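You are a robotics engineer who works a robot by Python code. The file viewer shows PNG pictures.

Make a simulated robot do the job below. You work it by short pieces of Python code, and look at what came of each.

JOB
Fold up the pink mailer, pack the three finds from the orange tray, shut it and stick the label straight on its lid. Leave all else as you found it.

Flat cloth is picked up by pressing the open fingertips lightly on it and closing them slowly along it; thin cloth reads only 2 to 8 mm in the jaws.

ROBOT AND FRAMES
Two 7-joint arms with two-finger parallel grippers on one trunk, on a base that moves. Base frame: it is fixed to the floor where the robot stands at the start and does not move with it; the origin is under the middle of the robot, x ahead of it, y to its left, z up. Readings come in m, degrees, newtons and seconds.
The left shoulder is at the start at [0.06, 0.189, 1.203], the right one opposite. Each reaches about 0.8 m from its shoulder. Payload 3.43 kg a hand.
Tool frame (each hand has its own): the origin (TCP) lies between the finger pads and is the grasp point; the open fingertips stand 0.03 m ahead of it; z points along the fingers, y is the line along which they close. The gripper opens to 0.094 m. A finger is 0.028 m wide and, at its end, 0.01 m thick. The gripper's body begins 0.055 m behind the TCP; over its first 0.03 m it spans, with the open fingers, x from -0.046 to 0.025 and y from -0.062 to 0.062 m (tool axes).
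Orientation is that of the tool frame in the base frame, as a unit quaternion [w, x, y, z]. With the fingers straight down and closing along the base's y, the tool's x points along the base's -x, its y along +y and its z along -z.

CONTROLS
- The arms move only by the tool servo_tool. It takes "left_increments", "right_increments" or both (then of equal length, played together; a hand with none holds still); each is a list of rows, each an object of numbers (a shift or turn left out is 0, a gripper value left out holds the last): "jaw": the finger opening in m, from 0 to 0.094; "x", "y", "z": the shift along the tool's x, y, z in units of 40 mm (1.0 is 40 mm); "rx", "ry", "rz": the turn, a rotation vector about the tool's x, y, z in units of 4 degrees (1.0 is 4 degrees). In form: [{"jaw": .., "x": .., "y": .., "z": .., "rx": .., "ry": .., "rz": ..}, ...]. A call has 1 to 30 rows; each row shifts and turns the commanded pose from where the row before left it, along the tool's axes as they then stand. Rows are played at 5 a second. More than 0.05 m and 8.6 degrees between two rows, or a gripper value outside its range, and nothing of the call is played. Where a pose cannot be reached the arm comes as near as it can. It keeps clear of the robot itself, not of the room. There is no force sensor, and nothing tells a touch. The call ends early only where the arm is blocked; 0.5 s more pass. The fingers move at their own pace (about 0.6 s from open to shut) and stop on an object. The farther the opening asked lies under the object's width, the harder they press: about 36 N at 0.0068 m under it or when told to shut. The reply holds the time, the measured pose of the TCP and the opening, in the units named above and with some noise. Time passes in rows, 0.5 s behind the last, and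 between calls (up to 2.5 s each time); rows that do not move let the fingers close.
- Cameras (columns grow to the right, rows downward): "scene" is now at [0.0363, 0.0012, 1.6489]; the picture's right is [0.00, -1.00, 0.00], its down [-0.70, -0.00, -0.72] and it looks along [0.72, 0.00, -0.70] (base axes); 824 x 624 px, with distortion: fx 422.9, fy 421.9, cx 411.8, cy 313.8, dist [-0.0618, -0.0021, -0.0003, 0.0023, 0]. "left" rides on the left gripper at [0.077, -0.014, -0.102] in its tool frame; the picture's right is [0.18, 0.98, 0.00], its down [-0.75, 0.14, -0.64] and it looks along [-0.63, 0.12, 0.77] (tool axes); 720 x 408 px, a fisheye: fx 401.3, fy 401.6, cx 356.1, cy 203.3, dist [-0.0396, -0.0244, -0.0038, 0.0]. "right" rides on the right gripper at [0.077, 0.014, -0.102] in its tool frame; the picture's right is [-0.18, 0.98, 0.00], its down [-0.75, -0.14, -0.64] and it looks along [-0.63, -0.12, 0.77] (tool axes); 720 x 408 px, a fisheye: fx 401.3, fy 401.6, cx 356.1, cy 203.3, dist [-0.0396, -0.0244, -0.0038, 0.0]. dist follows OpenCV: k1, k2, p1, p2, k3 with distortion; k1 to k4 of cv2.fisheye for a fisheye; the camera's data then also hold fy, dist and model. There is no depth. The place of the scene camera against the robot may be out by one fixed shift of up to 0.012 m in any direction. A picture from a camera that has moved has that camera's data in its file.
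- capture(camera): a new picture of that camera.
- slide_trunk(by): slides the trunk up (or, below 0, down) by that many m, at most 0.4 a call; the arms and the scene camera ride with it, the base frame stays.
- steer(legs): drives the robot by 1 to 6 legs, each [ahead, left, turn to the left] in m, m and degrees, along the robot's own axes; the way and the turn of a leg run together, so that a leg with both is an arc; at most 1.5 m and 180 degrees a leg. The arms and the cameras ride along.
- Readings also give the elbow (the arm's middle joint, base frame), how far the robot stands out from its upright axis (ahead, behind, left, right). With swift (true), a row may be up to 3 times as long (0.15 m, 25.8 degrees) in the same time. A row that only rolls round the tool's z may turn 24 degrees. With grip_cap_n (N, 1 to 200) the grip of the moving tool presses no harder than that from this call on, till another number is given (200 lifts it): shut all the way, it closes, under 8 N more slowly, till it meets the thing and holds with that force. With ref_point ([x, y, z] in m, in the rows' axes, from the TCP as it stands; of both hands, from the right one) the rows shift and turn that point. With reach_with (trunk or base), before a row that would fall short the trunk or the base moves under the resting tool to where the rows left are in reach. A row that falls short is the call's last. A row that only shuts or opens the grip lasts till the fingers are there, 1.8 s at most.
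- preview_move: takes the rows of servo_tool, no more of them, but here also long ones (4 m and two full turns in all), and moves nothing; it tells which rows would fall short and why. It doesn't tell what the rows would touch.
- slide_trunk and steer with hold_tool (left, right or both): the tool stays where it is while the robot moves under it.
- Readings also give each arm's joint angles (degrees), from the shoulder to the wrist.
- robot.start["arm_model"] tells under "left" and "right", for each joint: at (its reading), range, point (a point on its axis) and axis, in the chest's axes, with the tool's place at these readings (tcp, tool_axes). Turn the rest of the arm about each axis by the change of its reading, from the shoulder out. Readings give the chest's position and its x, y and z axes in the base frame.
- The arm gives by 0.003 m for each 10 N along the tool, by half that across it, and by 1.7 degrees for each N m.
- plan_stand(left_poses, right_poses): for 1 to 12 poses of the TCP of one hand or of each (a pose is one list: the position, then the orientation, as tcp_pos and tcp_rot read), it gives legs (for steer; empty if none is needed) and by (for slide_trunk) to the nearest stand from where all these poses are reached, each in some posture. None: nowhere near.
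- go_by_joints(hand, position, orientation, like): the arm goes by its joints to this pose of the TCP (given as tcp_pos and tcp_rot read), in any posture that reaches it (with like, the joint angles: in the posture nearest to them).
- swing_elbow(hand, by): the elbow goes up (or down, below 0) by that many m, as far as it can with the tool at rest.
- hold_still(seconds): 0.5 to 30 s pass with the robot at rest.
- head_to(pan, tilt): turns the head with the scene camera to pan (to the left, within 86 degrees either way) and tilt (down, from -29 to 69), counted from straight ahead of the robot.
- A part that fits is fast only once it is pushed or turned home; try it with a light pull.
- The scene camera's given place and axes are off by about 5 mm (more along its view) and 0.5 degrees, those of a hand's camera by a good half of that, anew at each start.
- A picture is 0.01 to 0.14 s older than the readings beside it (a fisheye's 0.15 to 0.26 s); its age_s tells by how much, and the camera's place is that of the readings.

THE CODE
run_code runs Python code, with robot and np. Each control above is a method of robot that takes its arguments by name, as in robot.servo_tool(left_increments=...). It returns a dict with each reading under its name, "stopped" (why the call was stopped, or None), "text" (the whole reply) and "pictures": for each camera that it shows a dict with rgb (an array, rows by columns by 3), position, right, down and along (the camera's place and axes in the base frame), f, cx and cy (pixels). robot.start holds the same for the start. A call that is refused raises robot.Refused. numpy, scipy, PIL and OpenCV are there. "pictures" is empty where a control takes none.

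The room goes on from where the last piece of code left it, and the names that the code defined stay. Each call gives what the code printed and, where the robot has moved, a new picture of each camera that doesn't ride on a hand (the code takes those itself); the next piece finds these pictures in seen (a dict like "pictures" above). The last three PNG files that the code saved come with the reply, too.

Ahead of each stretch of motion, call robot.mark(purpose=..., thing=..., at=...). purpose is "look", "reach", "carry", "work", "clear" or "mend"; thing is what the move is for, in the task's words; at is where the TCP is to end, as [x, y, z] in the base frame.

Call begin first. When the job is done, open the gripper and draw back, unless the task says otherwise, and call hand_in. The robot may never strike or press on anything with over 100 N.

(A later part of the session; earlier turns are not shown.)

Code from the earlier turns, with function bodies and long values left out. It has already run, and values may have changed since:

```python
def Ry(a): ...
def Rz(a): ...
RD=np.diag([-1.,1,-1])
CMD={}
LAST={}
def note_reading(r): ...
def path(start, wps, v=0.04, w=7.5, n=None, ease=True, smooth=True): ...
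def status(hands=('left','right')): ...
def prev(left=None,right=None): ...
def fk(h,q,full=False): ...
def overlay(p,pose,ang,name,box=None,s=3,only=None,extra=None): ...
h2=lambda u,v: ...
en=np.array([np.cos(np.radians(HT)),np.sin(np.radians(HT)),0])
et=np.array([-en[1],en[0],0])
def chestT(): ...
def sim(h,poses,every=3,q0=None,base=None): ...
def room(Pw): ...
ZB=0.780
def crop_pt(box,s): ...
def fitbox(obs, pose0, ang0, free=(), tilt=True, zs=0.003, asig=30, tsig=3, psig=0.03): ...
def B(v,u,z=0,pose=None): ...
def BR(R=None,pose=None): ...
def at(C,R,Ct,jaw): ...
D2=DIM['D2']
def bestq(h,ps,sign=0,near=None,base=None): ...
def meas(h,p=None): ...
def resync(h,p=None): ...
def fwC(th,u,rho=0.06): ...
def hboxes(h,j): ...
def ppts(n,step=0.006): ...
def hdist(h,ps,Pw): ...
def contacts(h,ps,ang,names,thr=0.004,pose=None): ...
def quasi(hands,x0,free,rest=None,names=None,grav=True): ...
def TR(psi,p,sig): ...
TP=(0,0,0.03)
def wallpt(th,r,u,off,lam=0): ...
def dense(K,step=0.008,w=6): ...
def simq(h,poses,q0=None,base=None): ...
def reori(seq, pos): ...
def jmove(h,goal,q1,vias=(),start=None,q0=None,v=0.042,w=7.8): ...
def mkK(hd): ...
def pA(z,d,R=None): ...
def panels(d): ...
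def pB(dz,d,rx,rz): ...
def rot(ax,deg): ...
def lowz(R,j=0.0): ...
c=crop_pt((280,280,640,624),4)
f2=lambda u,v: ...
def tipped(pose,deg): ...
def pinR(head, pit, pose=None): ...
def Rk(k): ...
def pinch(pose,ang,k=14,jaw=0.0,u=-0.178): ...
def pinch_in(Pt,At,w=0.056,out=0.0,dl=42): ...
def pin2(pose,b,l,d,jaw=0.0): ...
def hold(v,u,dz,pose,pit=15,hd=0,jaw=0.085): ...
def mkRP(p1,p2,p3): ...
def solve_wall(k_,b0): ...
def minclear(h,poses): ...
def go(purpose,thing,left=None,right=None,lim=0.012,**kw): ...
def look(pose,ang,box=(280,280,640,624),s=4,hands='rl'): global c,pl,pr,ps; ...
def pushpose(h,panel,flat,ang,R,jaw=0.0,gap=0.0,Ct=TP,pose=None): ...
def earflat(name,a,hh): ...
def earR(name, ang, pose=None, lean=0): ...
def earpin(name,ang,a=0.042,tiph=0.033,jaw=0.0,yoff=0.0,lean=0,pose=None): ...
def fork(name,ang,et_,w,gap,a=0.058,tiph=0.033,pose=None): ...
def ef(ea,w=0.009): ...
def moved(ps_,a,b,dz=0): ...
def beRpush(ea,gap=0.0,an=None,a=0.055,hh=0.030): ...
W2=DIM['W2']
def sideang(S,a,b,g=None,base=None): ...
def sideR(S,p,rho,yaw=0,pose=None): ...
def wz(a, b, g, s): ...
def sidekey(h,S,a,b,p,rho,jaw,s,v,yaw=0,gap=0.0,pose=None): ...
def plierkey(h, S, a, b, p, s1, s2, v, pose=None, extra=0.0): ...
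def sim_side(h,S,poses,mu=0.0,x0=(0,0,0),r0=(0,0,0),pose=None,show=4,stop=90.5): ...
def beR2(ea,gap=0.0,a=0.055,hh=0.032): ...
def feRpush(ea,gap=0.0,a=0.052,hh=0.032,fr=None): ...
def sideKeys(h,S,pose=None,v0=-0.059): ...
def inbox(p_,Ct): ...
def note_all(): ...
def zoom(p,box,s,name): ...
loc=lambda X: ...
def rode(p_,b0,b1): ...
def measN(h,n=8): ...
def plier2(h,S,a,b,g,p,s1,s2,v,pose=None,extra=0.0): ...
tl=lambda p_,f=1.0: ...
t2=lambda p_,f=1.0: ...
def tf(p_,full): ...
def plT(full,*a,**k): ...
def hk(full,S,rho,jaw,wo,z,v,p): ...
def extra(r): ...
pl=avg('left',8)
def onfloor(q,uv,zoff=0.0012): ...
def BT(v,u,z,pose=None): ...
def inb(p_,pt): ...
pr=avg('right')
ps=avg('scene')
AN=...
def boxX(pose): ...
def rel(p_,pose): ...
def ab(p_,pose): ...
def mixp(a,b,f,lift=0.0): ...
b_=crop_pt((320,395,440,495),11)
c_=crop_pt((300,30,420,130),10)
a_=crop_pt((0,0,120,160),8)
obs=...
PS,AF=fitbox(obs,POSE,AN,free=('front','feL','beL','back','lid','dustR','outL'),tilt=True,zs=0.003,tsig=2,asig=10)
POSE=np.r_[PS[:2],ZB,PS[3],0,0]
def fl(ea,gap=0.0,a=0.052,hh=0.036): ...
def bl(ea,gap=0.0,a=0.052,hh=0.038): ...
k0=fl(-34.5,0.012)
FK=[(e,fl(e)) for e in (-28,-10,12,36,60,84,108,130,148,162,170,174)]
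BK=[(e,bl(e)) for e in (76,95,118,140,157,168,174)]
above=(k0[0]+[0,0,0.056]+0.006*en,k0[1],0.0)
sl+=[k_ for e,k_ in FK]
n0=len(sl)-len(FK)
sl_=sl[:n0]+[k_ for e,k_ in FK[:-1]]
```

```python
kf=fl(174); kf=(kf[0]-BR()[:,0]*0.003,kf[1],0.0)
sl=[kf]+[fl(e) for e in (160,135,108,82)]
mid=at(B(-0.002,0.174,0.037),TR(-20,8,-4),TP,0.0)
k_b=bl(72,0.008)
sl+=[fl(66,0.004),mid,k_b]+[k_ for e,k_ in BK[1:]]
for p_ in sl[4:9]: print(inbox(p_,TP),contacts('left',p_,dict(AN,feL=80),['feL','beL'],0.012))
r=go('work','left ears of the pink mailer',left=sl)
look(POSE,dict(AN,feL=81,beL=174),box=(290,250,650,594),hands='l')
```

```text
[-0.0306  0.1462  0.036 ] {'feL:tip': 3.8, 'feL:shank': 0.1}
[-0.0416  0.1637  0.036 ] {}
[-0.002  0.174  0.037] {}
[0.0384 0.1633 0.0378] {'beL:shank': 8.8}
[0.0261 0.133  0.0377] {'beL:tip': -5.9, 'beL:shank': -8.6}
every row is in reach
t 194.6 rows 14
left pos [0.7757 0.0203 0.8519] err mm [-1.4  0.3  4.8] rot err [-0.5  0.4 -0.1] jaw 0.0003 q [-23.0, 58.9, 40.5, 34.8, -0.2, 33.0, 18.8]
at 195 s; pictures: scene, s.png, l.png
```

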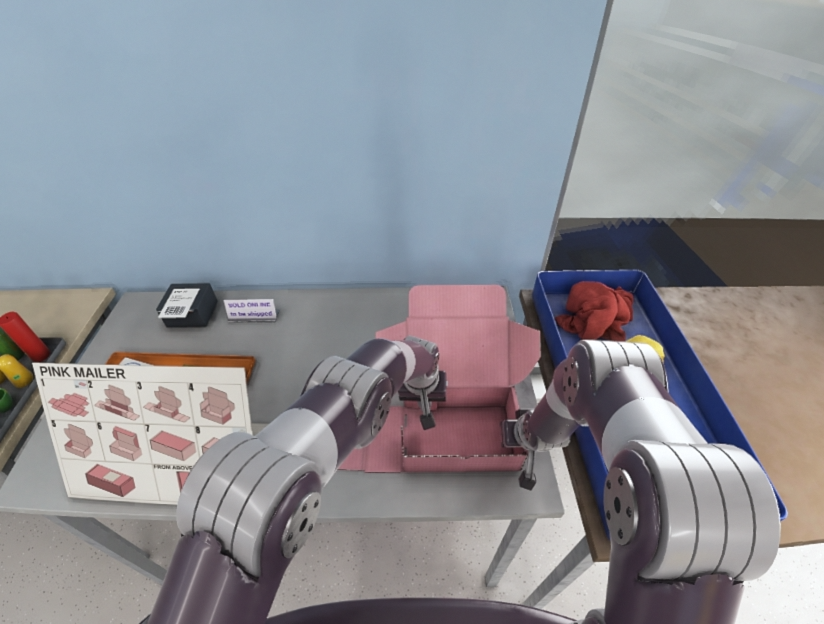

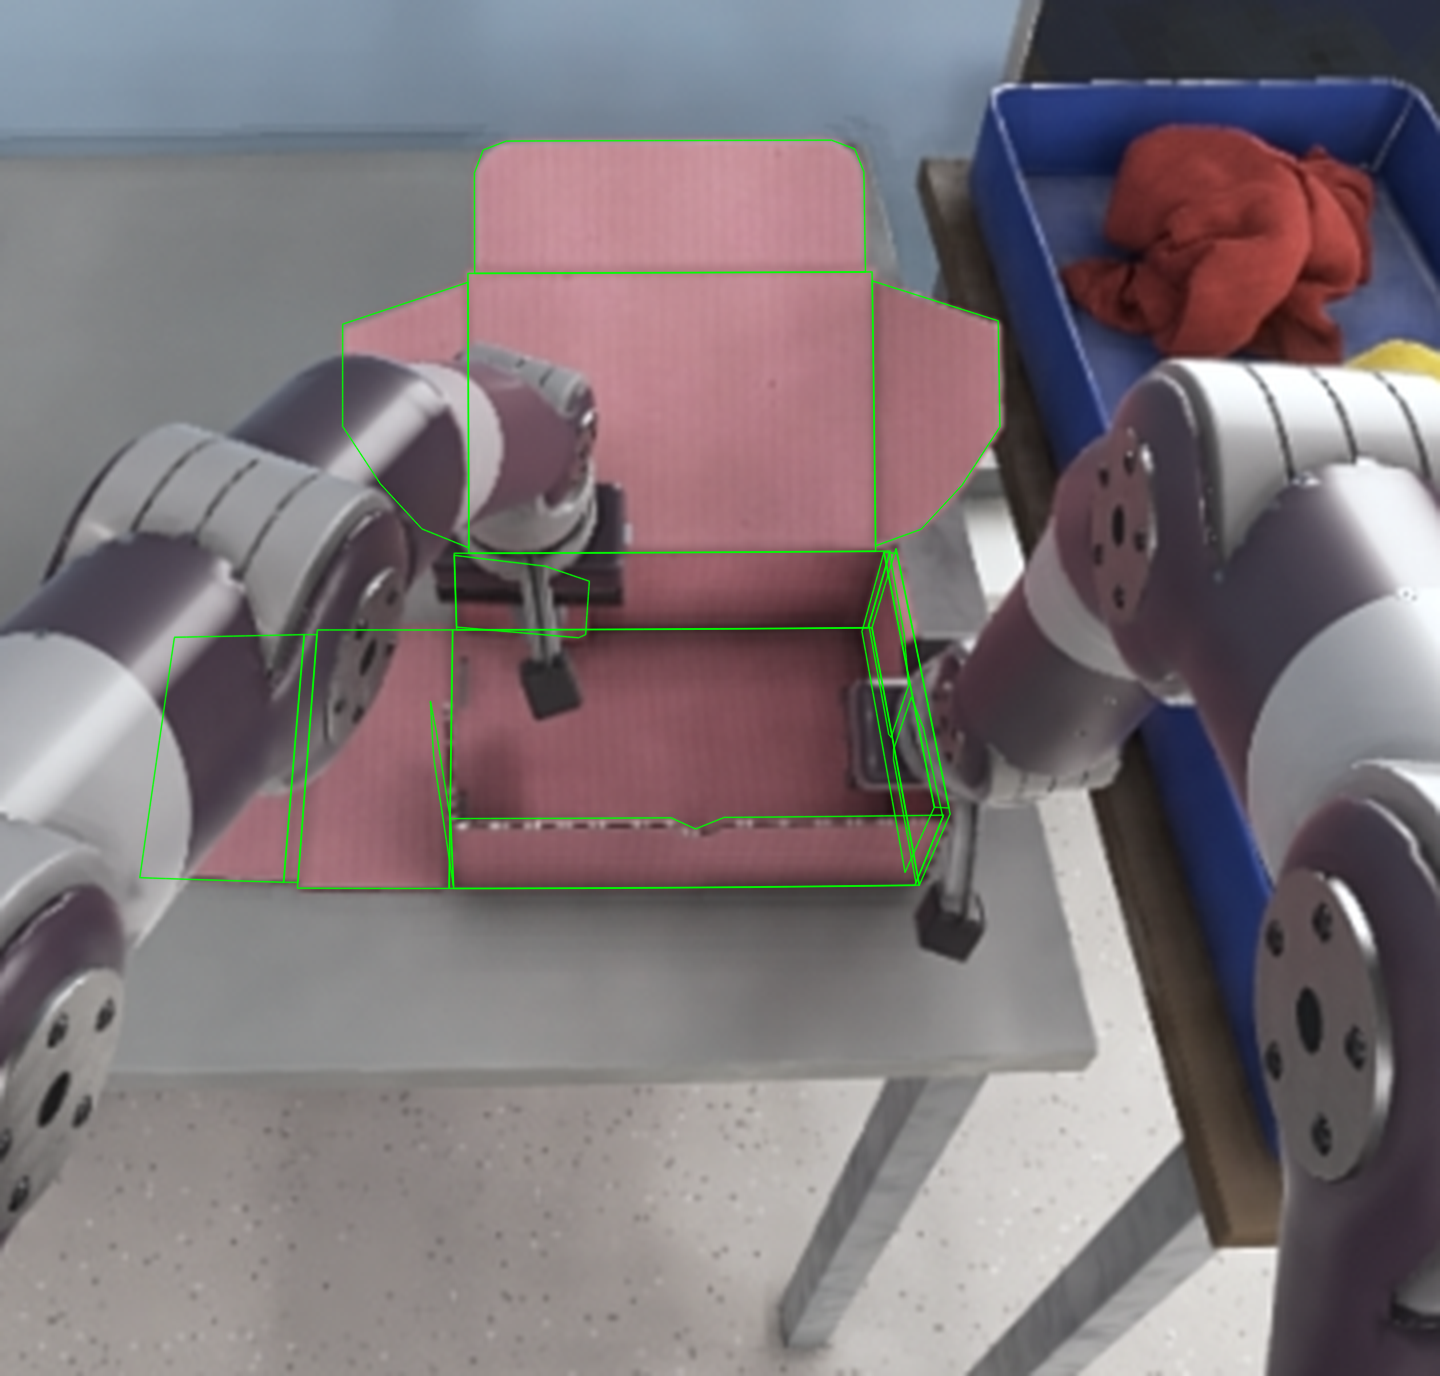

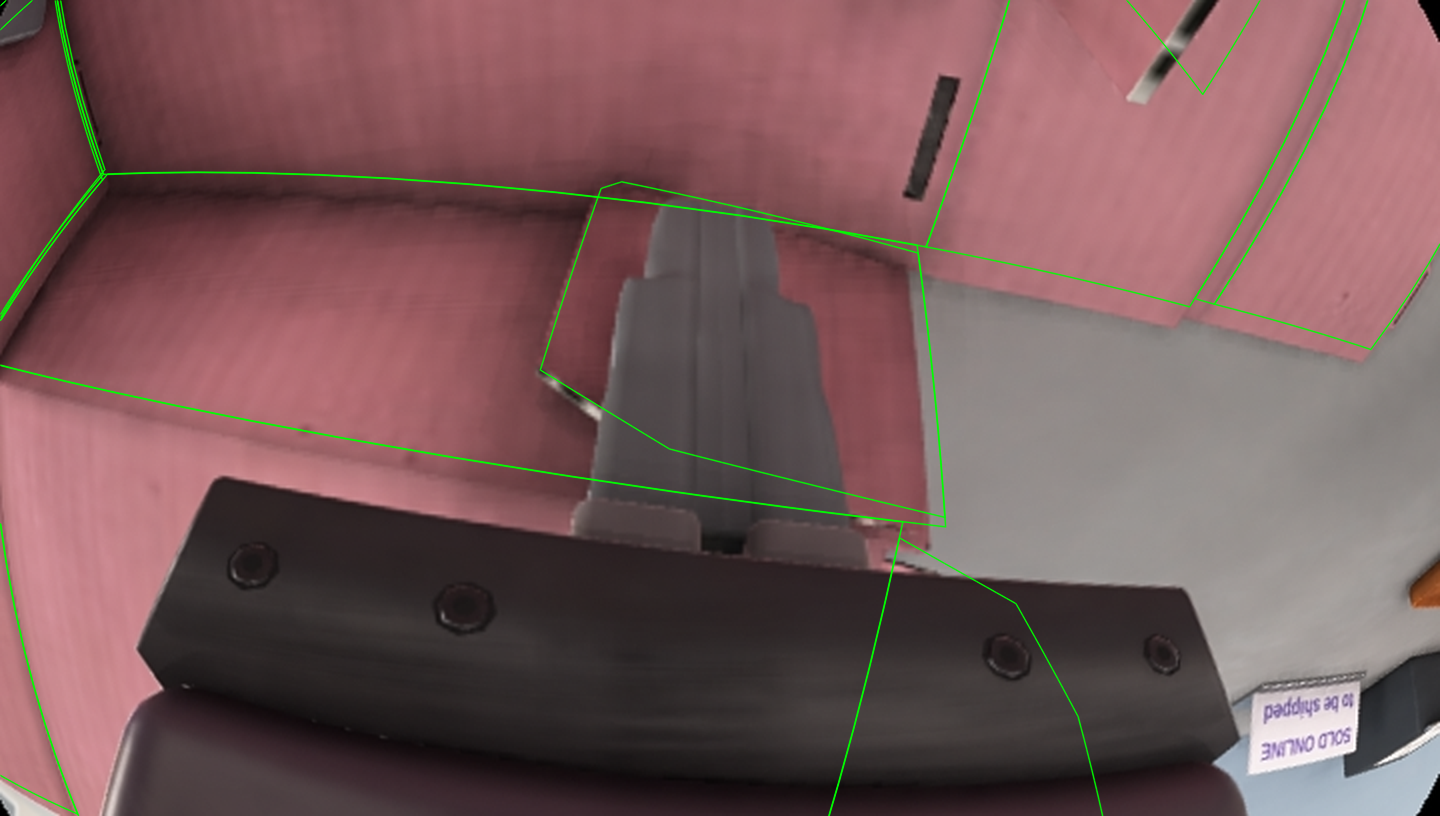

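```python
AN.update(feL=87,beL=86)
GR=rel(CMD['right'],POSE)
def rollpose(phi,base=None):
    base=POSE if base is None else base
    X=np.r_[base[:3],base[3],0,phi]; e=B(0,-W2-0.001,-0.001,base)
    X[:3]=e+boxX(X)[0]@np.array([0,W2+0.001,0.001]); return X
def onX(p_,X): return ab(rel(p_,POSE),X)
SCH=[(0,0,56,6,.004,.030,-.060,0),(15,4,55,8,.004,.030,-.060,0),(30,7,53,14,.012,.030,-.060,3),(45,9,50,22,.024,.030,-.060,6),(59,11,45,32,.036,.031,-.058,9),(68,12,39,40,.048,.034,-.052,10),(76,14,35,45,.062,.038,-.044,8),(88,18,33,46,.08,.043,-.034,4),(90,29,32,47,.087,.046,-.025,0)]
KL=[sidekey('left','L',*x) for x in SCH]
for x,k_ in zip(SCH,KL): print(x[:2],inbox(k_,(0,-k_[2]/2-0.005,0.03)),contacts('left',k_,sideang('L',*x[:2]),['inL','outL','topL','front','feL'],0.009))
PHI=5.5; XR=rollpose(PHI)
k_in=onX((KL[0][0]+[0,0,-0.010],KL[0][1],0.002),XR)
k_pre=(k_in[0]-BR()[:,0]*0.034+[0,0,0.006],k_in[1],0.0)
k_hi=(k_pre[0]-BR()[:,0]*0.004+[0,0,0.035],BR(Rz(-8)@Ry(-48)@Rz(8)@RD),0.0)
k_m=at(B(-0.03,0.215,0.075),TR(-12,24,-4),TP,0.0)
kb=bl(174); kb=(kb[0]+BR()[:,0]*0.005,kb[1],0.0)
rel_=[kb]+[bl(e) for e in (162,138,110,84)]
tr=path(rel_[-1],[bl(66,0.004),k_m,k_hi,k_pre],v=0.04,w=7.5)
sl=rel_+tr
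n_=len(sl); fr=np.clip((np.arange(n_)-(n_-6))/4.5,0,1); fr=fr*fr*(3-2*fr)
Xs=[rollpose(PHI*f) for f in fr]; sr=[ab(GR,X) for X in Xs]
for p_,X in zip(sl[4:],Xs[4:]): print(np.round(rel((p_[0]+p_[1]@np.array(TP),p_[1],0),X)[0],3),contacts('left',p_,AN,['feL','beL','inL','outL','front'],0.02,pose=X))
sim('left',sl+[k_in]+dense(KL[1:],0.03,8),3); prev(left=sl,right=sr)
print({k:round(v,3) for k,v in minclear('left',sl+[k_in]).items() if v<0.05},{k:round(v,3) for k,v in minclear('right',sr).items() if v<0.05})
```

```text
(0, 0) [-0.06    0.2396 -0.0294] {'inL:tip': 1.7, 'inL:shank': 1.0}
(15, 4) [-0.06    0.2459  0.0073] {'inL:tip': 3.8, 'inL:shank': 0.9}
(30, 7) [-0.0601  0.2368  0.0471] {'inL:tip2': 5.7, 'inL:shank2': 0.9}
(45, 9) [-0.0601  0.2094  0.0832] {'inL:tip2': 6.3, 'inL:shank2': 0.9}
(59, 11) [-0.0582  0.179   0.1053] {'inL:tip2': 1.0, 'inL:shank2': 5.9}
(68, 12) [-0.0522  0.1622  0.1162] {'inL:tip2': 0.9}
(76, 14) [-0.0441  0.1396  0.1241] {'inL:tip2': 1.2}
(88, 18) [-0.0341  0.1065  0.128 ] {'inL:tip2': 1.1}
(90, 29) [-0.025   0.0836  0.1169] {'inL:tip2': 0.8}
[0.029 0.143 0.038] {'feL:tip': 18.1, 'feL:shank': 15.2, 'beL:tip': 8.3, 'beL:shank': 3.3}
[0.041 0.162 0.038] {}
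[0.035 0.177 0.045] {}
[0.005 0.197 0.063] {}
[-0.027  0.214  0.075] {}
[-0.052  0.225  0.072] {}
[-0.077  0.236  0.057] {}
[-0.096  0.245  0.032] {}
[-0.101  0.247  0.005] {}
[-0.097  0.248 -0.023] {'inL:tip': 17.0}
[-0.094  0.247 -0.034] {}
0 [ 0.721 -0.302  0.847] [-23.  62.  38.  33.  -1.  34.  19.] elbow [ 0.47 -0.2   1.21] 
3 [ 0.683 -0.253  0.847] [-19.  50.  49.  43.   0.  29.  15.] elbow [ 0.47 -0.17  1.24] 
6 [ 0.693 -0.197  0.854] [-13.  45.  53.  46.   2.  24.   6.] elbow [ 0.47 -0.14  1.25] 
9 [ 0.598 -0.146  0.878] [ -8.   5.  92.  63.  -9. -10.  14.] elbow [ 0.38 -0.11  1.3 ] 
12 [ 0.542 -0.124  0.831] [ -6.  24.  92.  73.  -1. -58.   7.] elbow [ 0.4  -0.1   1.24] 
15 [ 0.58  -0.125  0.792] [-11.  43.  88.  57.   9. -63.   2.] elbow [ 0.41 -0.12  1.18] 
18 [ 0.582 -0.13   0.858] [  2.  24.  89.  71. -19. -59.  21.] elbow [ 0.41 -0.08  1.25] 
21 [ 0.589 -0.162  0.889] [  5.  21.  83.  76. -39. -57.  39.] elbow [ 0.41 -0.07  1.27] 
24 [ 0.608 -0.19   0.895] [  5.  29.  73.  73. -57. -55.  61.] elbow [ 0.43 -0.06  1.27] 
26 [ 0.622 -0.239  0.879] [ -5.  33.  69.  70. -50. -49.  71.] elbow [ 0.44 -0.1   1.26] 
left hand would fall short: row 10, 11, 12, 13, 14, 15 (row 10: joint 3 at its end (1 is at the shoulder); short by 0.018 m and 4.0 degrees; another posture of the arm reaches the last pose; with reach_with the robot looks for a place from which the rows are in reach)
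{('table', 'finger'): -0.012, ('table', 'body'): 0.026} {('table', 'finger'): 0.015}
at 195 s; pictures: scene
```

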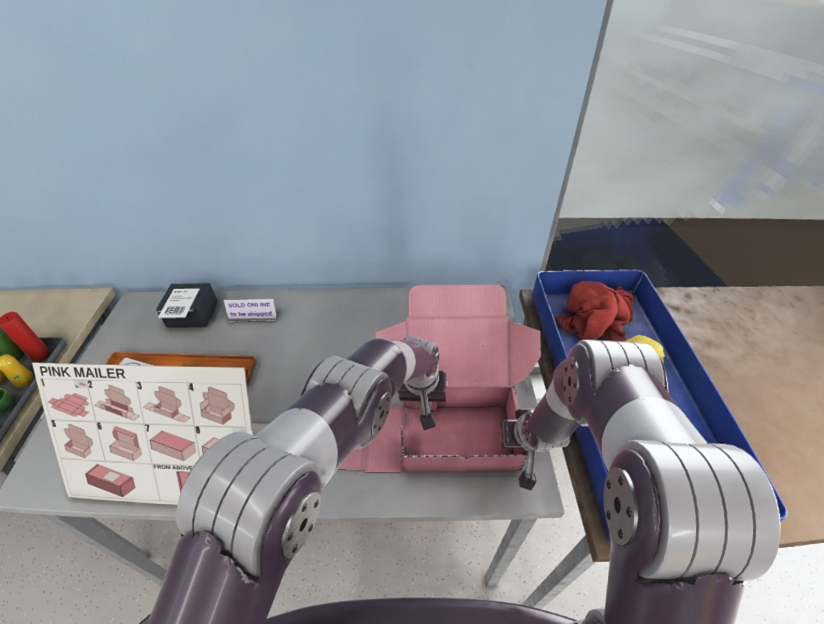

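```python
kout=at(B(0.030,0.180,0.048),TR(-16,12,-4),TP,0.0)
sl=rel_+[bl(68,0.004),kout]
r=go('work','left back ear of the pink mailer',left=sl)
robot.mark(purpose='reach',thing='left side wall of the pink mailer',at=list(map(float,kout[0])))
r=robot.slide_trunk(by=0.10,hold_tool='both'); note_reading(r); print(r['stopped']); status(); print(LAST['chest position'])
look(POSE,AN,box=(290,270,650,614),hands='l')
```

```text
every row is in reach
t 197.1 rows 7
left pos [0.7041 0.1076 0.8593] err mm [-2.3  0.1  2. ] rot err [-0.8 -0.1 -0.5] jaw 0.0003 q [-11.9, 42.0, 53.8, 48.9, 4.4, 23.3, 3.4]
None
left pos [0.7045 0.1066 0.8578] err mm [-1.9 -0.9  0.5] rot err [-0.8 -0.1 -0.5] jaw 0.0003 q [-12.0, 44.9, 51.4, 50.0, 4.6, 21.8, 3.2]
right pos [ 0.7873 -0.1857  0.8238] err mm [ 1.6  1.1 -1.1] rot err [ 0.1  0.  -0.2] jaw 0.0131 q [5.3, 41.2, 57.5, 69.3, -10.6, -13.9, 5.3]
[0.2483, -0.1854, 1.2061]
at 199 s; pictures: scene, s.png, l.png
```

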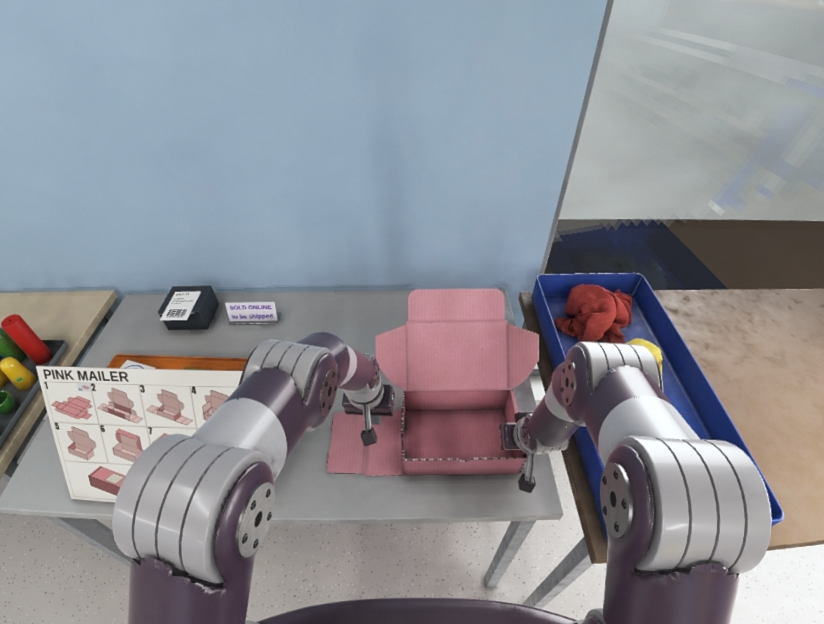

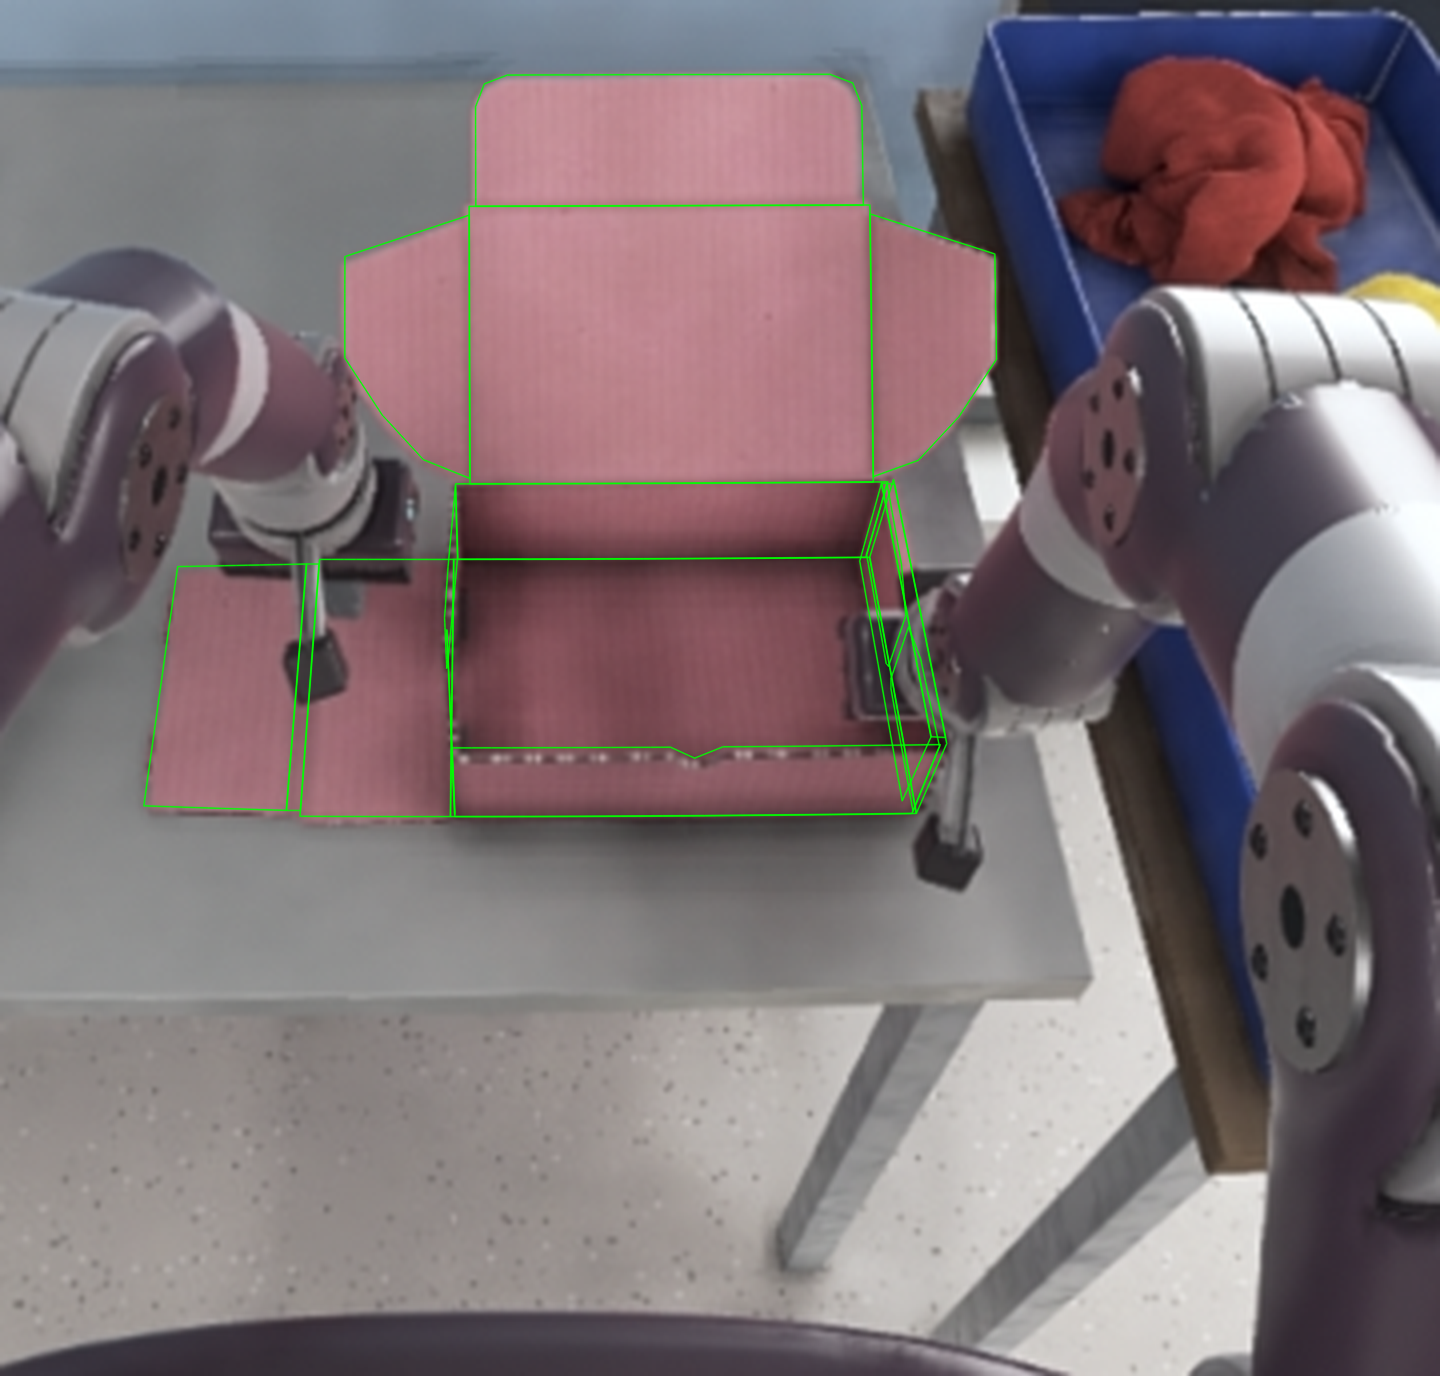

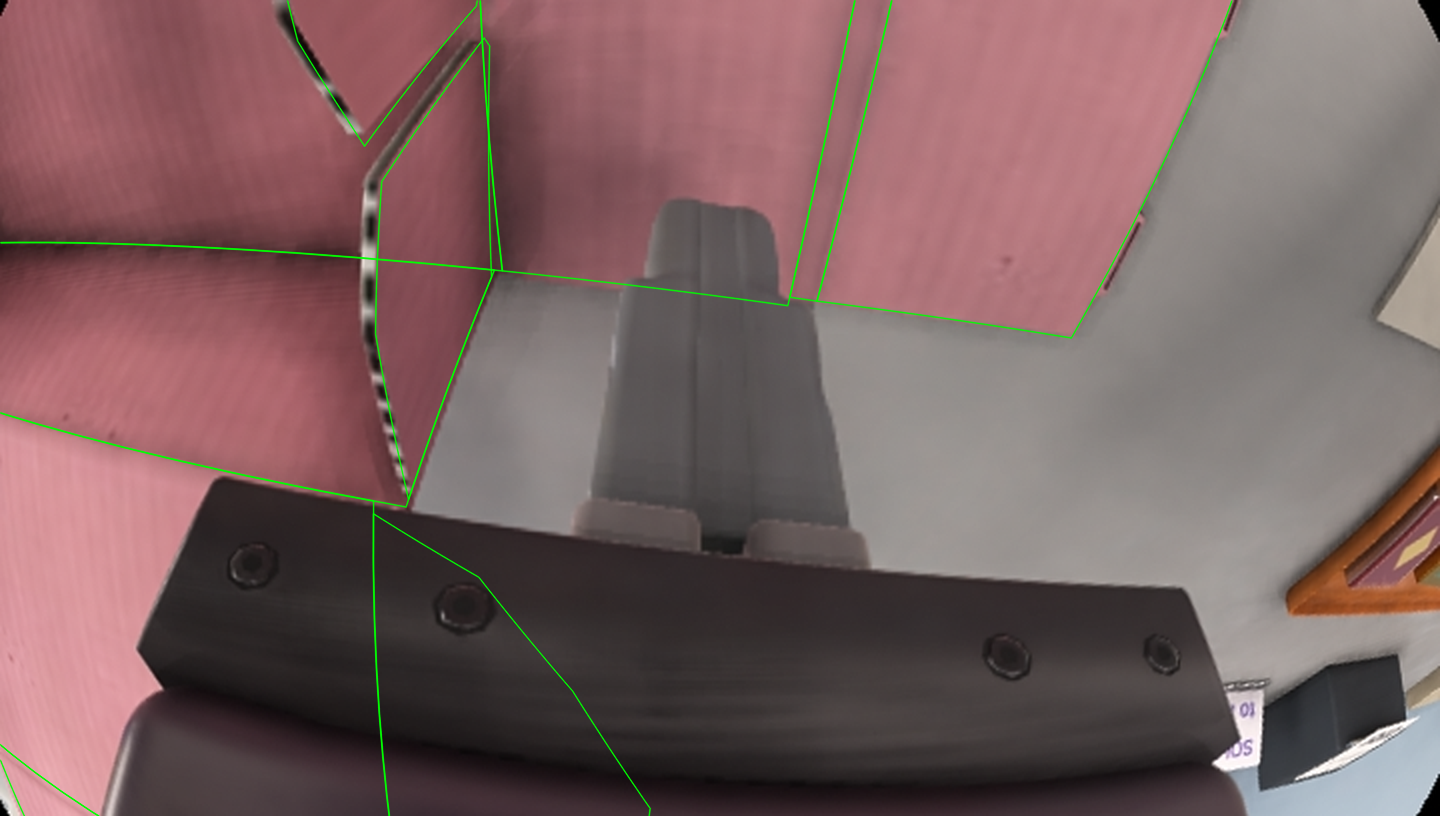

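```python
print(r['text']); print({k:v for k,v in r.items() if k not in ('text','pictures')}); print(ps['position'])
```

```text
clock: 199.3
left_tcp_pos: [0.7045, 0.1066, 0.8578]
left_tcp_rot: [0.104, -0.166, 0.981, -0.011]
left_opening: 0.0003
left_joint angles: [-12.0, 44.9, 51.4, 50.0, 4.6, 21.8, 3.2]
left_elbow: [0.4849, 0.0657, 1.2646]
right_tcp_pos: [0.7873, -0.1857, 0.8238]
right_tcp_rot: [0.216, -0.204, 0.954, 0.047]
right_opening: 0.0131
right_joint angles: [5.3, 41.2, 57.5, 69.3, -10.6, -13.9, 5.3]
right_elbow: [0.6213, -0.2559, 1.268]
right hand out of reach, approached as far as the arm can: row 1
trunk travel left (down, up): [-0.778, 0.212]
robot x, y, heading: [0.2428, -0.1845, 24.1]
stands out: [0.572, 0.26, 0.266, 0.269]
chest position: [0.2483, -0.1854, 1.2061]
chest axes: [[0.9136, 0.4067, -0.0019], [-0.4067, 0.9136, 0.0002], [0.0019, 0.0006, 1.0]]
head pan, tilt: [0.2, 44.1]
{'stopped': None, 'clock': 199.3, 'left_tcp_pos': [0.7045, 0.1066, 0.8578], 'left_tcp_rot': [0.104, -0.166, 0.981, -0.011], 'left_opening': 0.0003, 'left_joint angles': [-12.0, 44.9, 51.4, 50.0, 4.6, 21.8, 3.2], 'left_elbow': [0.4849, 0.0657, 1.2646], 'right_tcp_pos': [0.7873, -0.1857, 0.8238], 'right_tcp_rot': [0.216, -0.204, 0.954, 0.047], 'right_opening': 0.0131, 'right_joint angles': [5.3, 41.2, 57.5, 69.3, -10.6, -13.9, 5.3], 'right_elbow': [0.6213, -0.2559, 1.268], 'right hand out of reach, approached as far as the arm can': 'row 1', 'trunk travel left (down, up)': [-0.778, 0.212], 'robot x, y, heading': [0.2428, -0.1845, 24.1], 'stands out': [0.572, 0.26, 0.266, 0.269], 'chest position': [0.2483, -0.1854, 1.2061], 'chest axes': [[0.9136, 0.4067, -0.0019], [-0.4067, 0.9136, 0.0002], [0.0019, 0.0006, 1.0]], 'head pan, tilt': [0.2, 44.1]}
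[ 0.2789 -0.1712  1.6515]
at 199 s; pictures: none, as the robot has not moved
```

```python
z0=LAST['chest position'][2]; before={h:np.array(LAST[h+'_tcp_pos']) for h in ('left','right')}
robot.mark(purpose='carry',thing='pink mailer',at=list(map(float,CMD['right'][0]+[0,0,0.09])))
r=robot.slide_trunk(by=0.09); note_reading(r); print(r['stopped']); extra(r); dz=LAST['chest position'][2]-z0; print(dz,{h:np.array(LAST[h+'_tcp_pos'])-before[h] for h in before})
for h in ('left','right'): CMD[h][0]=CMD[h][0]+[0,0,dz]
status()
XL=POSE.copy(); XL[2]+=dz
look(XL,AN,box=(290,270,650,614),hands='l')
```

```text
None
['clock: 201.0']
0.08509999999999995 {'left': array([ 0.0001, -0.0006,  0.0908]), 'right': array([0.0006, 0.0006, 0.0886])}
left pos [0.7046 0.106  0.9486] err mm [-1.8 -1.5  6.2] rot err [-0.8 -0.1 -0.5] jaw 0.0003 q [-12.0, 44.7, 50.6, 51.1, 4.7, 21.6, 3.2]
right pos [ 0.7879 -0.1851  0.9124] err mm [2.2 1.7 2.4] rot err [-0.  -0.1 -0.1] jaw 0.0131 q [5.2, 40.8, 57.2, 70.0, -9.8, -13.9, 4.5]
at 201 s; pictures: scene, s.png, l.png
```

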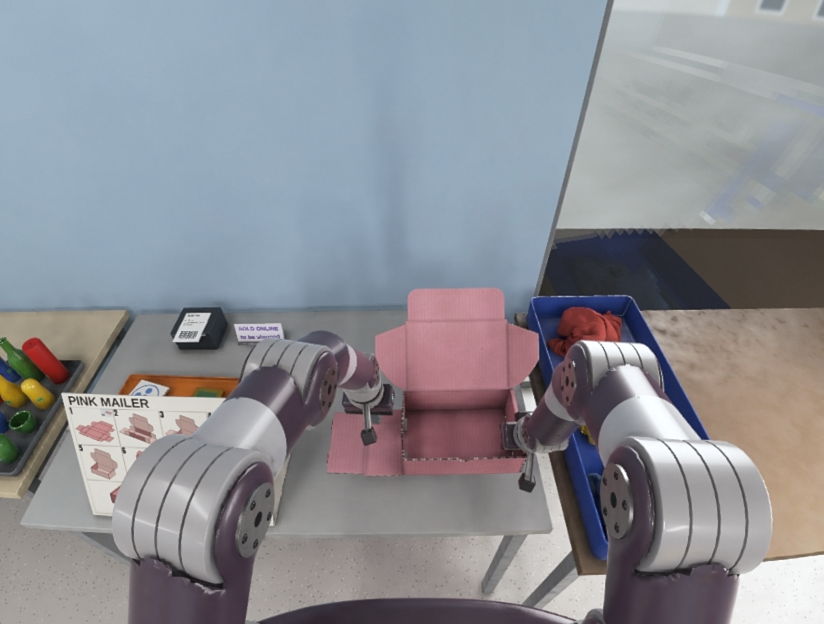

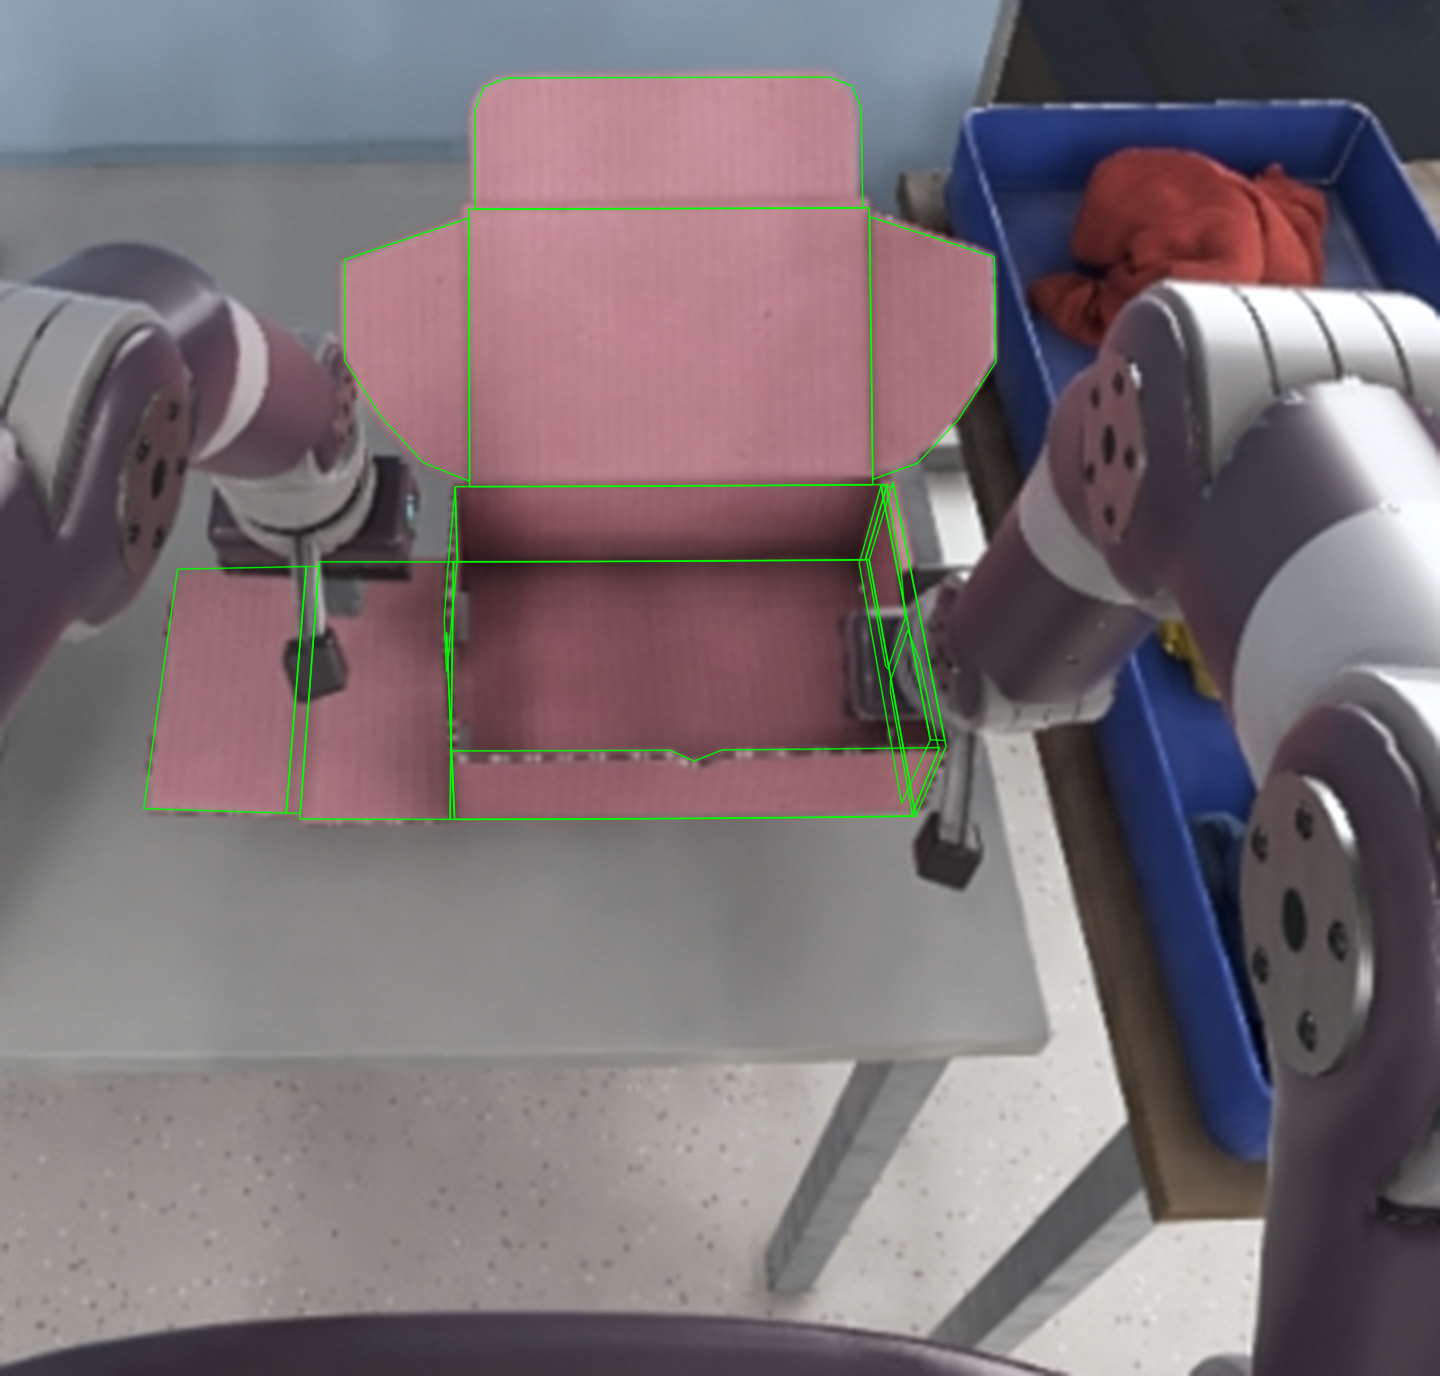

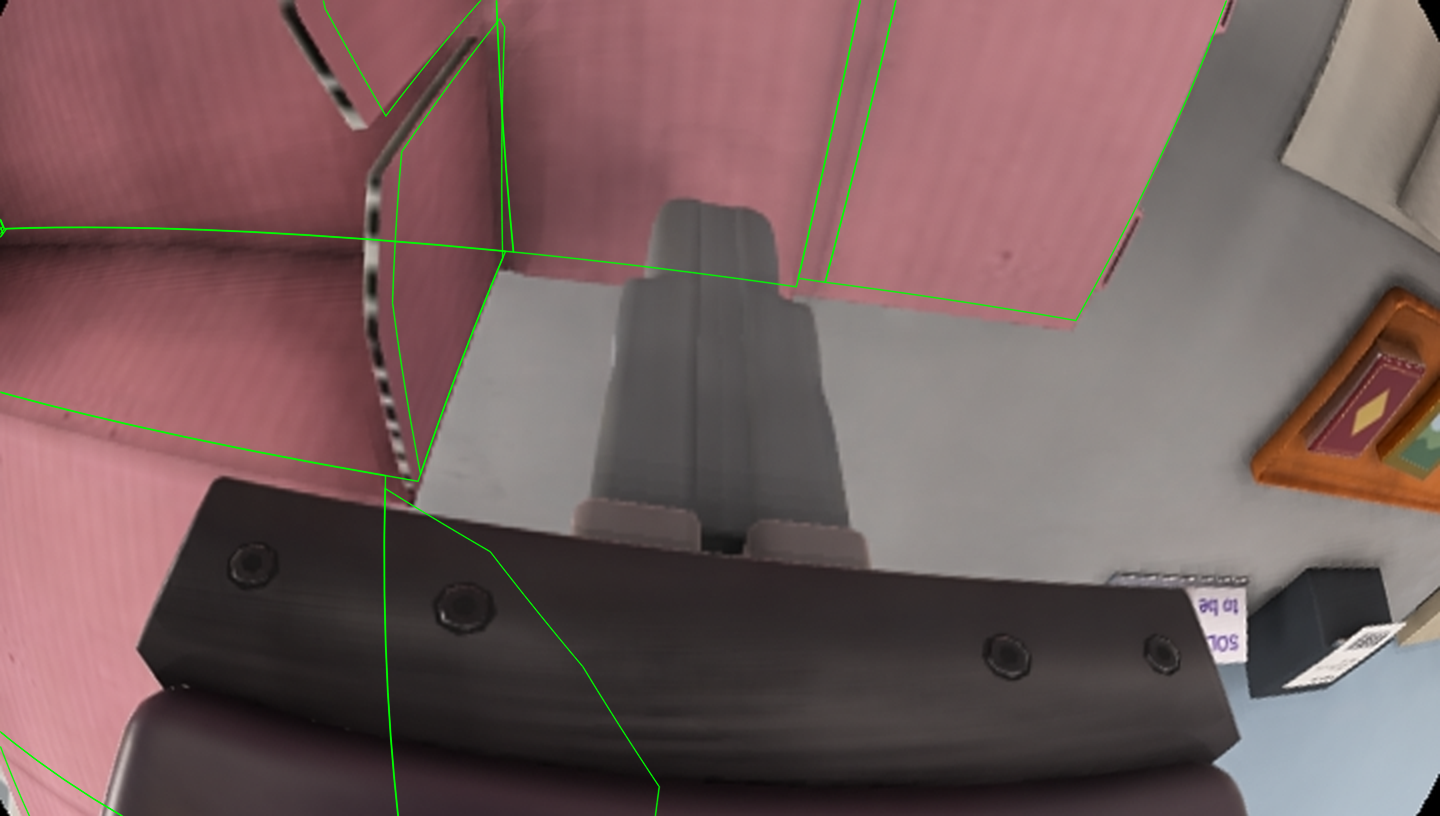

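```python
KEEP={'l_lift':pl,'s_lift':ps}
for h in ('left','right'): CMD[h][0]=CMD[h][0]+[0,0,0.0045]
dz=0.0896
GR=rel(CMD['right'],POSE+np.r_[0,0,dz,0,0,0]); print(GR[0])
up_=lambda z:POSE+np.r_[0,0,z,0,0,0]
HL=0.062
k_in=(KL[0][0]+[0,0,-0.008+HL],KL[0][1],0.002)
k_pre=(k_in[0]-BR()[:,0]*0.030+[0,0,0.010],k_in[1],0.0)
k_hi=at(B(-0.101,0.238,HL+0.016),BR(Rz(-8)@Ry(-44)@Rz(8)@RD),TP,0.0)
k_m=at(B(-0.05,0.22,HL+0.040),TR(-12,28,-2),TP,0.0)
sl=path(CMD['left'],[k_m,k_hi,k_pre],v=0.04,w=7.0); n_=len(sl)
zs=np.interp(np.arange(1,n_+1),[0,1,3,4],[dz,dz-0.008,HL+0.003,HL]); Xs=[up_(z) for z in zs]; sr=[ab(GR,X) for X in Xs]
for p_,X in zip(sl,Xs): print(np.round(rel((p_[0]+p_[1]@np.array(TP),p_[1],0),X)[0],3),contacts('left',p_,AN,['feL','beL','inL','outL','front'],0.025,pose=X))
sim('left',sl+[k_in],2); prev(left=sl+[k_in],right=sr)
print({k:round(v,3) for k,v in minclear('left',sl+[k_in]).items() if v<0.06})
```

```text
[-0.0215 -0.1197  0.0449]
[0.012 0.19  0.048] {}
[-0.019  0.205  0.043] {}
[-0.046  0.218  0.039] {}
[-0.073  0.229  0.032] {}
[-0.097  0.237  0.023] {}
[-0.1    0.239  0.009] {'inL:tip': 22.7}
[-0.094  0.244 -0.015] {'inL:tip': 10.4}
[-0.09   0.247 -0.028] {'inL:tip': 16.6}
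0 [ 0.668 -0.183  0.939] [-11.  41.  56.  55.   4.  13.   3.] elbow [ 0.46 -0.14  1.36] 
2 [ 0.605 -0.153  0.911] [ -9.  23.  91.  47. -11.  -9.  18.] elbow [ 0.4  -0.11  1.34] 
4 [ 0.548 -0.134  0.888] [ -7.  30.  92.  63.  -2. -44.   8.] elbow [ 0.4  -0.11  1.32] 
6 [ 0.547 -0.128  0.845] [ -9.  53.  91.  47.   3. -64.   8.] elbow [ 0.4  -0.11  1.24] 
8 [ 0.58  -0.125  0.821] [ -7.  64.  84.  37.   3. -62.   8.] elbow [ 0.4  -0.11  1.21] 
left hand would fall short: row 3, 4, 5, 6, 7, 8 (row 3: joint 3 at its end (1 is at the shoulder); short by 0.021 m and 4.0 degrees; another posture of the arm reaches the last pose; with reach_with the robot looks for a place from which the rows are in reach)
{('table', 'finger'): 0.015, ('table', 'body'): 0.043}
at 201 s; pictures: scene
```

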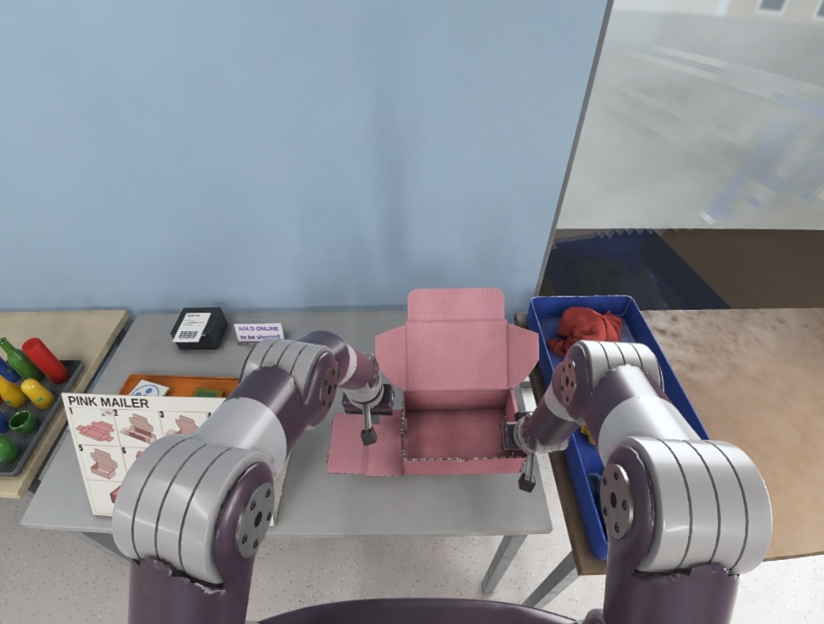

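```python
def inplane(h,tip,p,sig,jaw,q0=None,Ct=TP):
    c_,A=chestT(); q=np.array(q0 if q0 is not None else LAST[h+'_joint angles'],float); q[4]=0
    psi=q[0]+np.degrees(np.arctan2(A[1,0],A[0,0]))-POSE[3]
    for it in range(6):
        k_=at(tip,TR(psi,p,sig),Ct,jaw)
        # plane of the arm: normal = axis of joint 2
        def nrm_(q1):
            qq=q.copy(); qq[0]=q1; qq[4]=0; f_=fk(h,qq); return A@f_[0]+c_, A@f_[1]
        best=None
        from scipy.optimize import brentq
        def off(q1):
            qq=np.array([q1,40,55,50,0,20,0.]); p0,R0=fk(h,qq)[:2]; n_=A@R0[:,1]; return (k_[0]-(A@p0+c_))@n_,n_
        q1=brentq(lambda x:off(x)[0],-70,70); n_=off(q1)[1]
        psi=np.degrees(np.arctan2(-n_[0],n_[1]))-POSE[3] if n_[1]>0 else np.degrees(np.arctan2(n_[0],-n_[1]))-POSE[3]
    return at(tip,TR(psi,p,sig),Ct,jaw),psi
for variant in ([(0.012,0.190,0.048,14),(-0.019,0.205,0.043,21),(-0.046,0.218,0.039,28),(-0.073,0.229,0.032,35.5),(-0.097,0.237,0.023,43)],
                [(0.018,0.190,0.048,17),(-0.004,0.205,0.044,25),(-0.035,0.218,0.040,33),(-0.068,0.229,0.033,40),(-0.096,0.237,0.023,46)]):
    tr=[]
    for (v_,u_,z_,p_),zz in zip(variant,zs):
        k_,psi=inplane('left',B(v_,u_,z_+zz),p_,-2,0.0); tr.append(k_); print(round(psi,1),end=' ')
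    sl=tr+path(tr[-1],[k_pre],n=3,ease=False)
    prev(left=sl+[k_in]); sim('left',sl,1)
```

```text
-11.5 -10.4 -9.3 -8.4 -7.7 every row is in reach
0 [ 0.669 -0.183  0.939] [-12.  42.  55.  54.   0.  15.   9.] elbow [ 0.46 -0.14  1.36] 
1 [ 0.635 -0.167  0.924] [-11.  35.  65.  62.  -0.  -2.   9.] elbow [ 0.45 -0.13  1.36] 
2 [ 0.604 -0.154  0.91 ] [-10.  31.  74.  66.  -0. -19.   7.] elbow [ 0.43 -0.12  1.35] 
3 [ 0.574 -0.142  0.898] [ -9.  31.  82.  67.  -0. -35.   6.] elbow [ 0.42 -0.12  1.34] 
4 [ 0.547 -0.134  0.887] [ -8.  34.  88.  65.  -0. -51.   6.] elbow [ 0.41 -0.11  1.31] 
5 [ 0.548 -0.131  0.868] [ -8.  42.  89.  58.   1. -57.   6.] elbow [ 0.41 -0.11  1.28] 
6 [ 0.549 -0.128  0.849] [ -8.  51.  89.  51.   2. -63.   7.] elbow [ 0.4  -0.11  1.25] 
7 [ 0.55  -0.125  0.831] [ -9.  61.  88.  43.   4. -67.   8.] elbow [ 0.4  -0.11  1.22] 
-11.4 -10.1 -9.1 -8.2 -7.6 left hand would fall short: row 3, 4, 5, 6, 7, 8 (row 3: joint 3 at its end (1 is at the shoulder); short by 0.032 m and 6.0 degrees; another posture of the arm reaches the last pose; with reach_with the robot looks for a place from which the rows are in reach)
0 [ 0.673 -0.183  0.938] [-12.  41.  56.  55.   0.  11.   9.] elbow [ 0.46 -0.14  1.36] 
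1 [ 0.648 -0.167  0.924] [-10.  36.  66.  60.  -0.  -6.   8.] elbow [ 0.45 -0.13  1.36] 
2 [ 0.613 -0.154  0.91 ] [ -9.  32.  75.  64.  -0. -25.   7.] elbow [ 0.43 -0.12  1.34] 
3 [ 0.577 -0.142  0.898] [ -9.  32.  83.  66.  -0. -41.   6.] elbow [ 0.42 -0.12  1.33] 
4 [ 0.547 -0.133  0.886] [ -8.  36.  89.  64.  -0. -55.   6.] elbow [ 0.41 -0.11  1.3 ] 
5 [ 0.548 -0.131  0.867] [ -8.  43.  90.  57.   1. -60.   6.] elbow [ 0.41 -0.11  1.27] 
6 [ 0.549 -0.128  0.849] [ -8.  52.  89.  50.   2. -64.   7.] elbow [ 0.4  -0.11  1.24] 
7 [ 0.55  -0.125  0.831] [ -9.  61.  87.  43.   4. -68.   8.] elbow [ 0.4  -0.11  1.22]
at 201 s; pictures: scene
```

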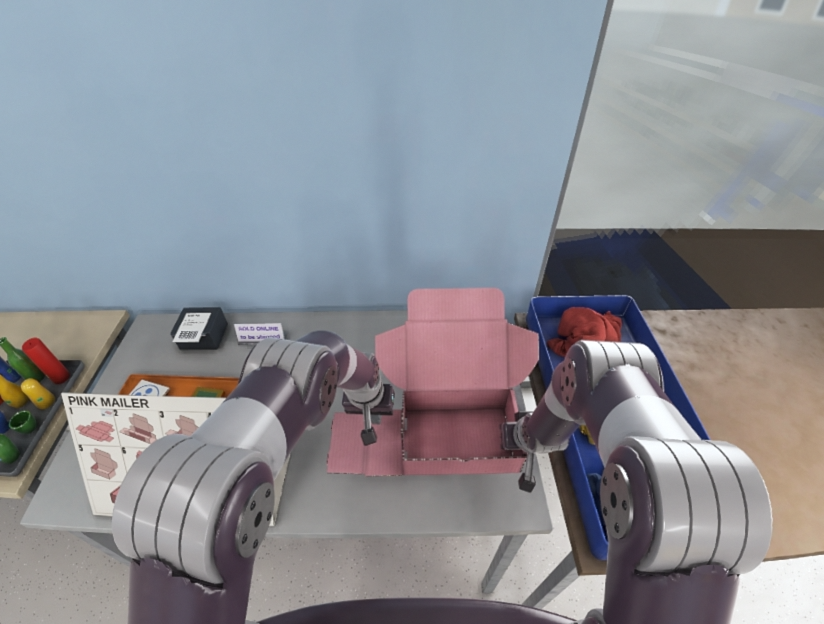

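```python
tr=[inplane('left',B(v_,u_,z_+zz),p_,-2,0.0)[0] for (v_,u_,z_,p_),zz in zip([(0.012,0.190,0.048,14),(-0.019,0.205,0.043,21),(-0.046,0.218,0.039,28),(-0.073,0.229,0.032,35.5),(-0.098,0.237,0.023,43)],zs)]
kp=(k_pre[0]-BR()[:,0]*0.003,k_pre[1],0.0)
sl=tr+path(tr[-1],[kp],n=3,ease=False)
r=go('reach','left side wall of the pink mailer',left=sl,right=sr,main='left')
look(up_(HL),AN,box=(280,270,640,614),hands='l')
```

```text
every row is in reach
t 204.0 rows 8
left pos [0.5475 0.1098 0.8317] err mm [-2.2 -1.8  1.1] rot err [-1.  -0.  -0.4] jaw 0.0003 q [-8.7, 58.8, 89.7, 43.2, 3.0, -67.7, 9.1]
right pos [ 0.788  -0.187   0.8865] err mm [ 2.3 -0.2 -0.4] rot err [-0.  -0.1 -0.1] jaw 0.0131 q [5.4, 46.8, 55.8, 67.2, -9.1, -15.6, 3.6]
at 204 s; pictures: scene, s.png, l.png
```

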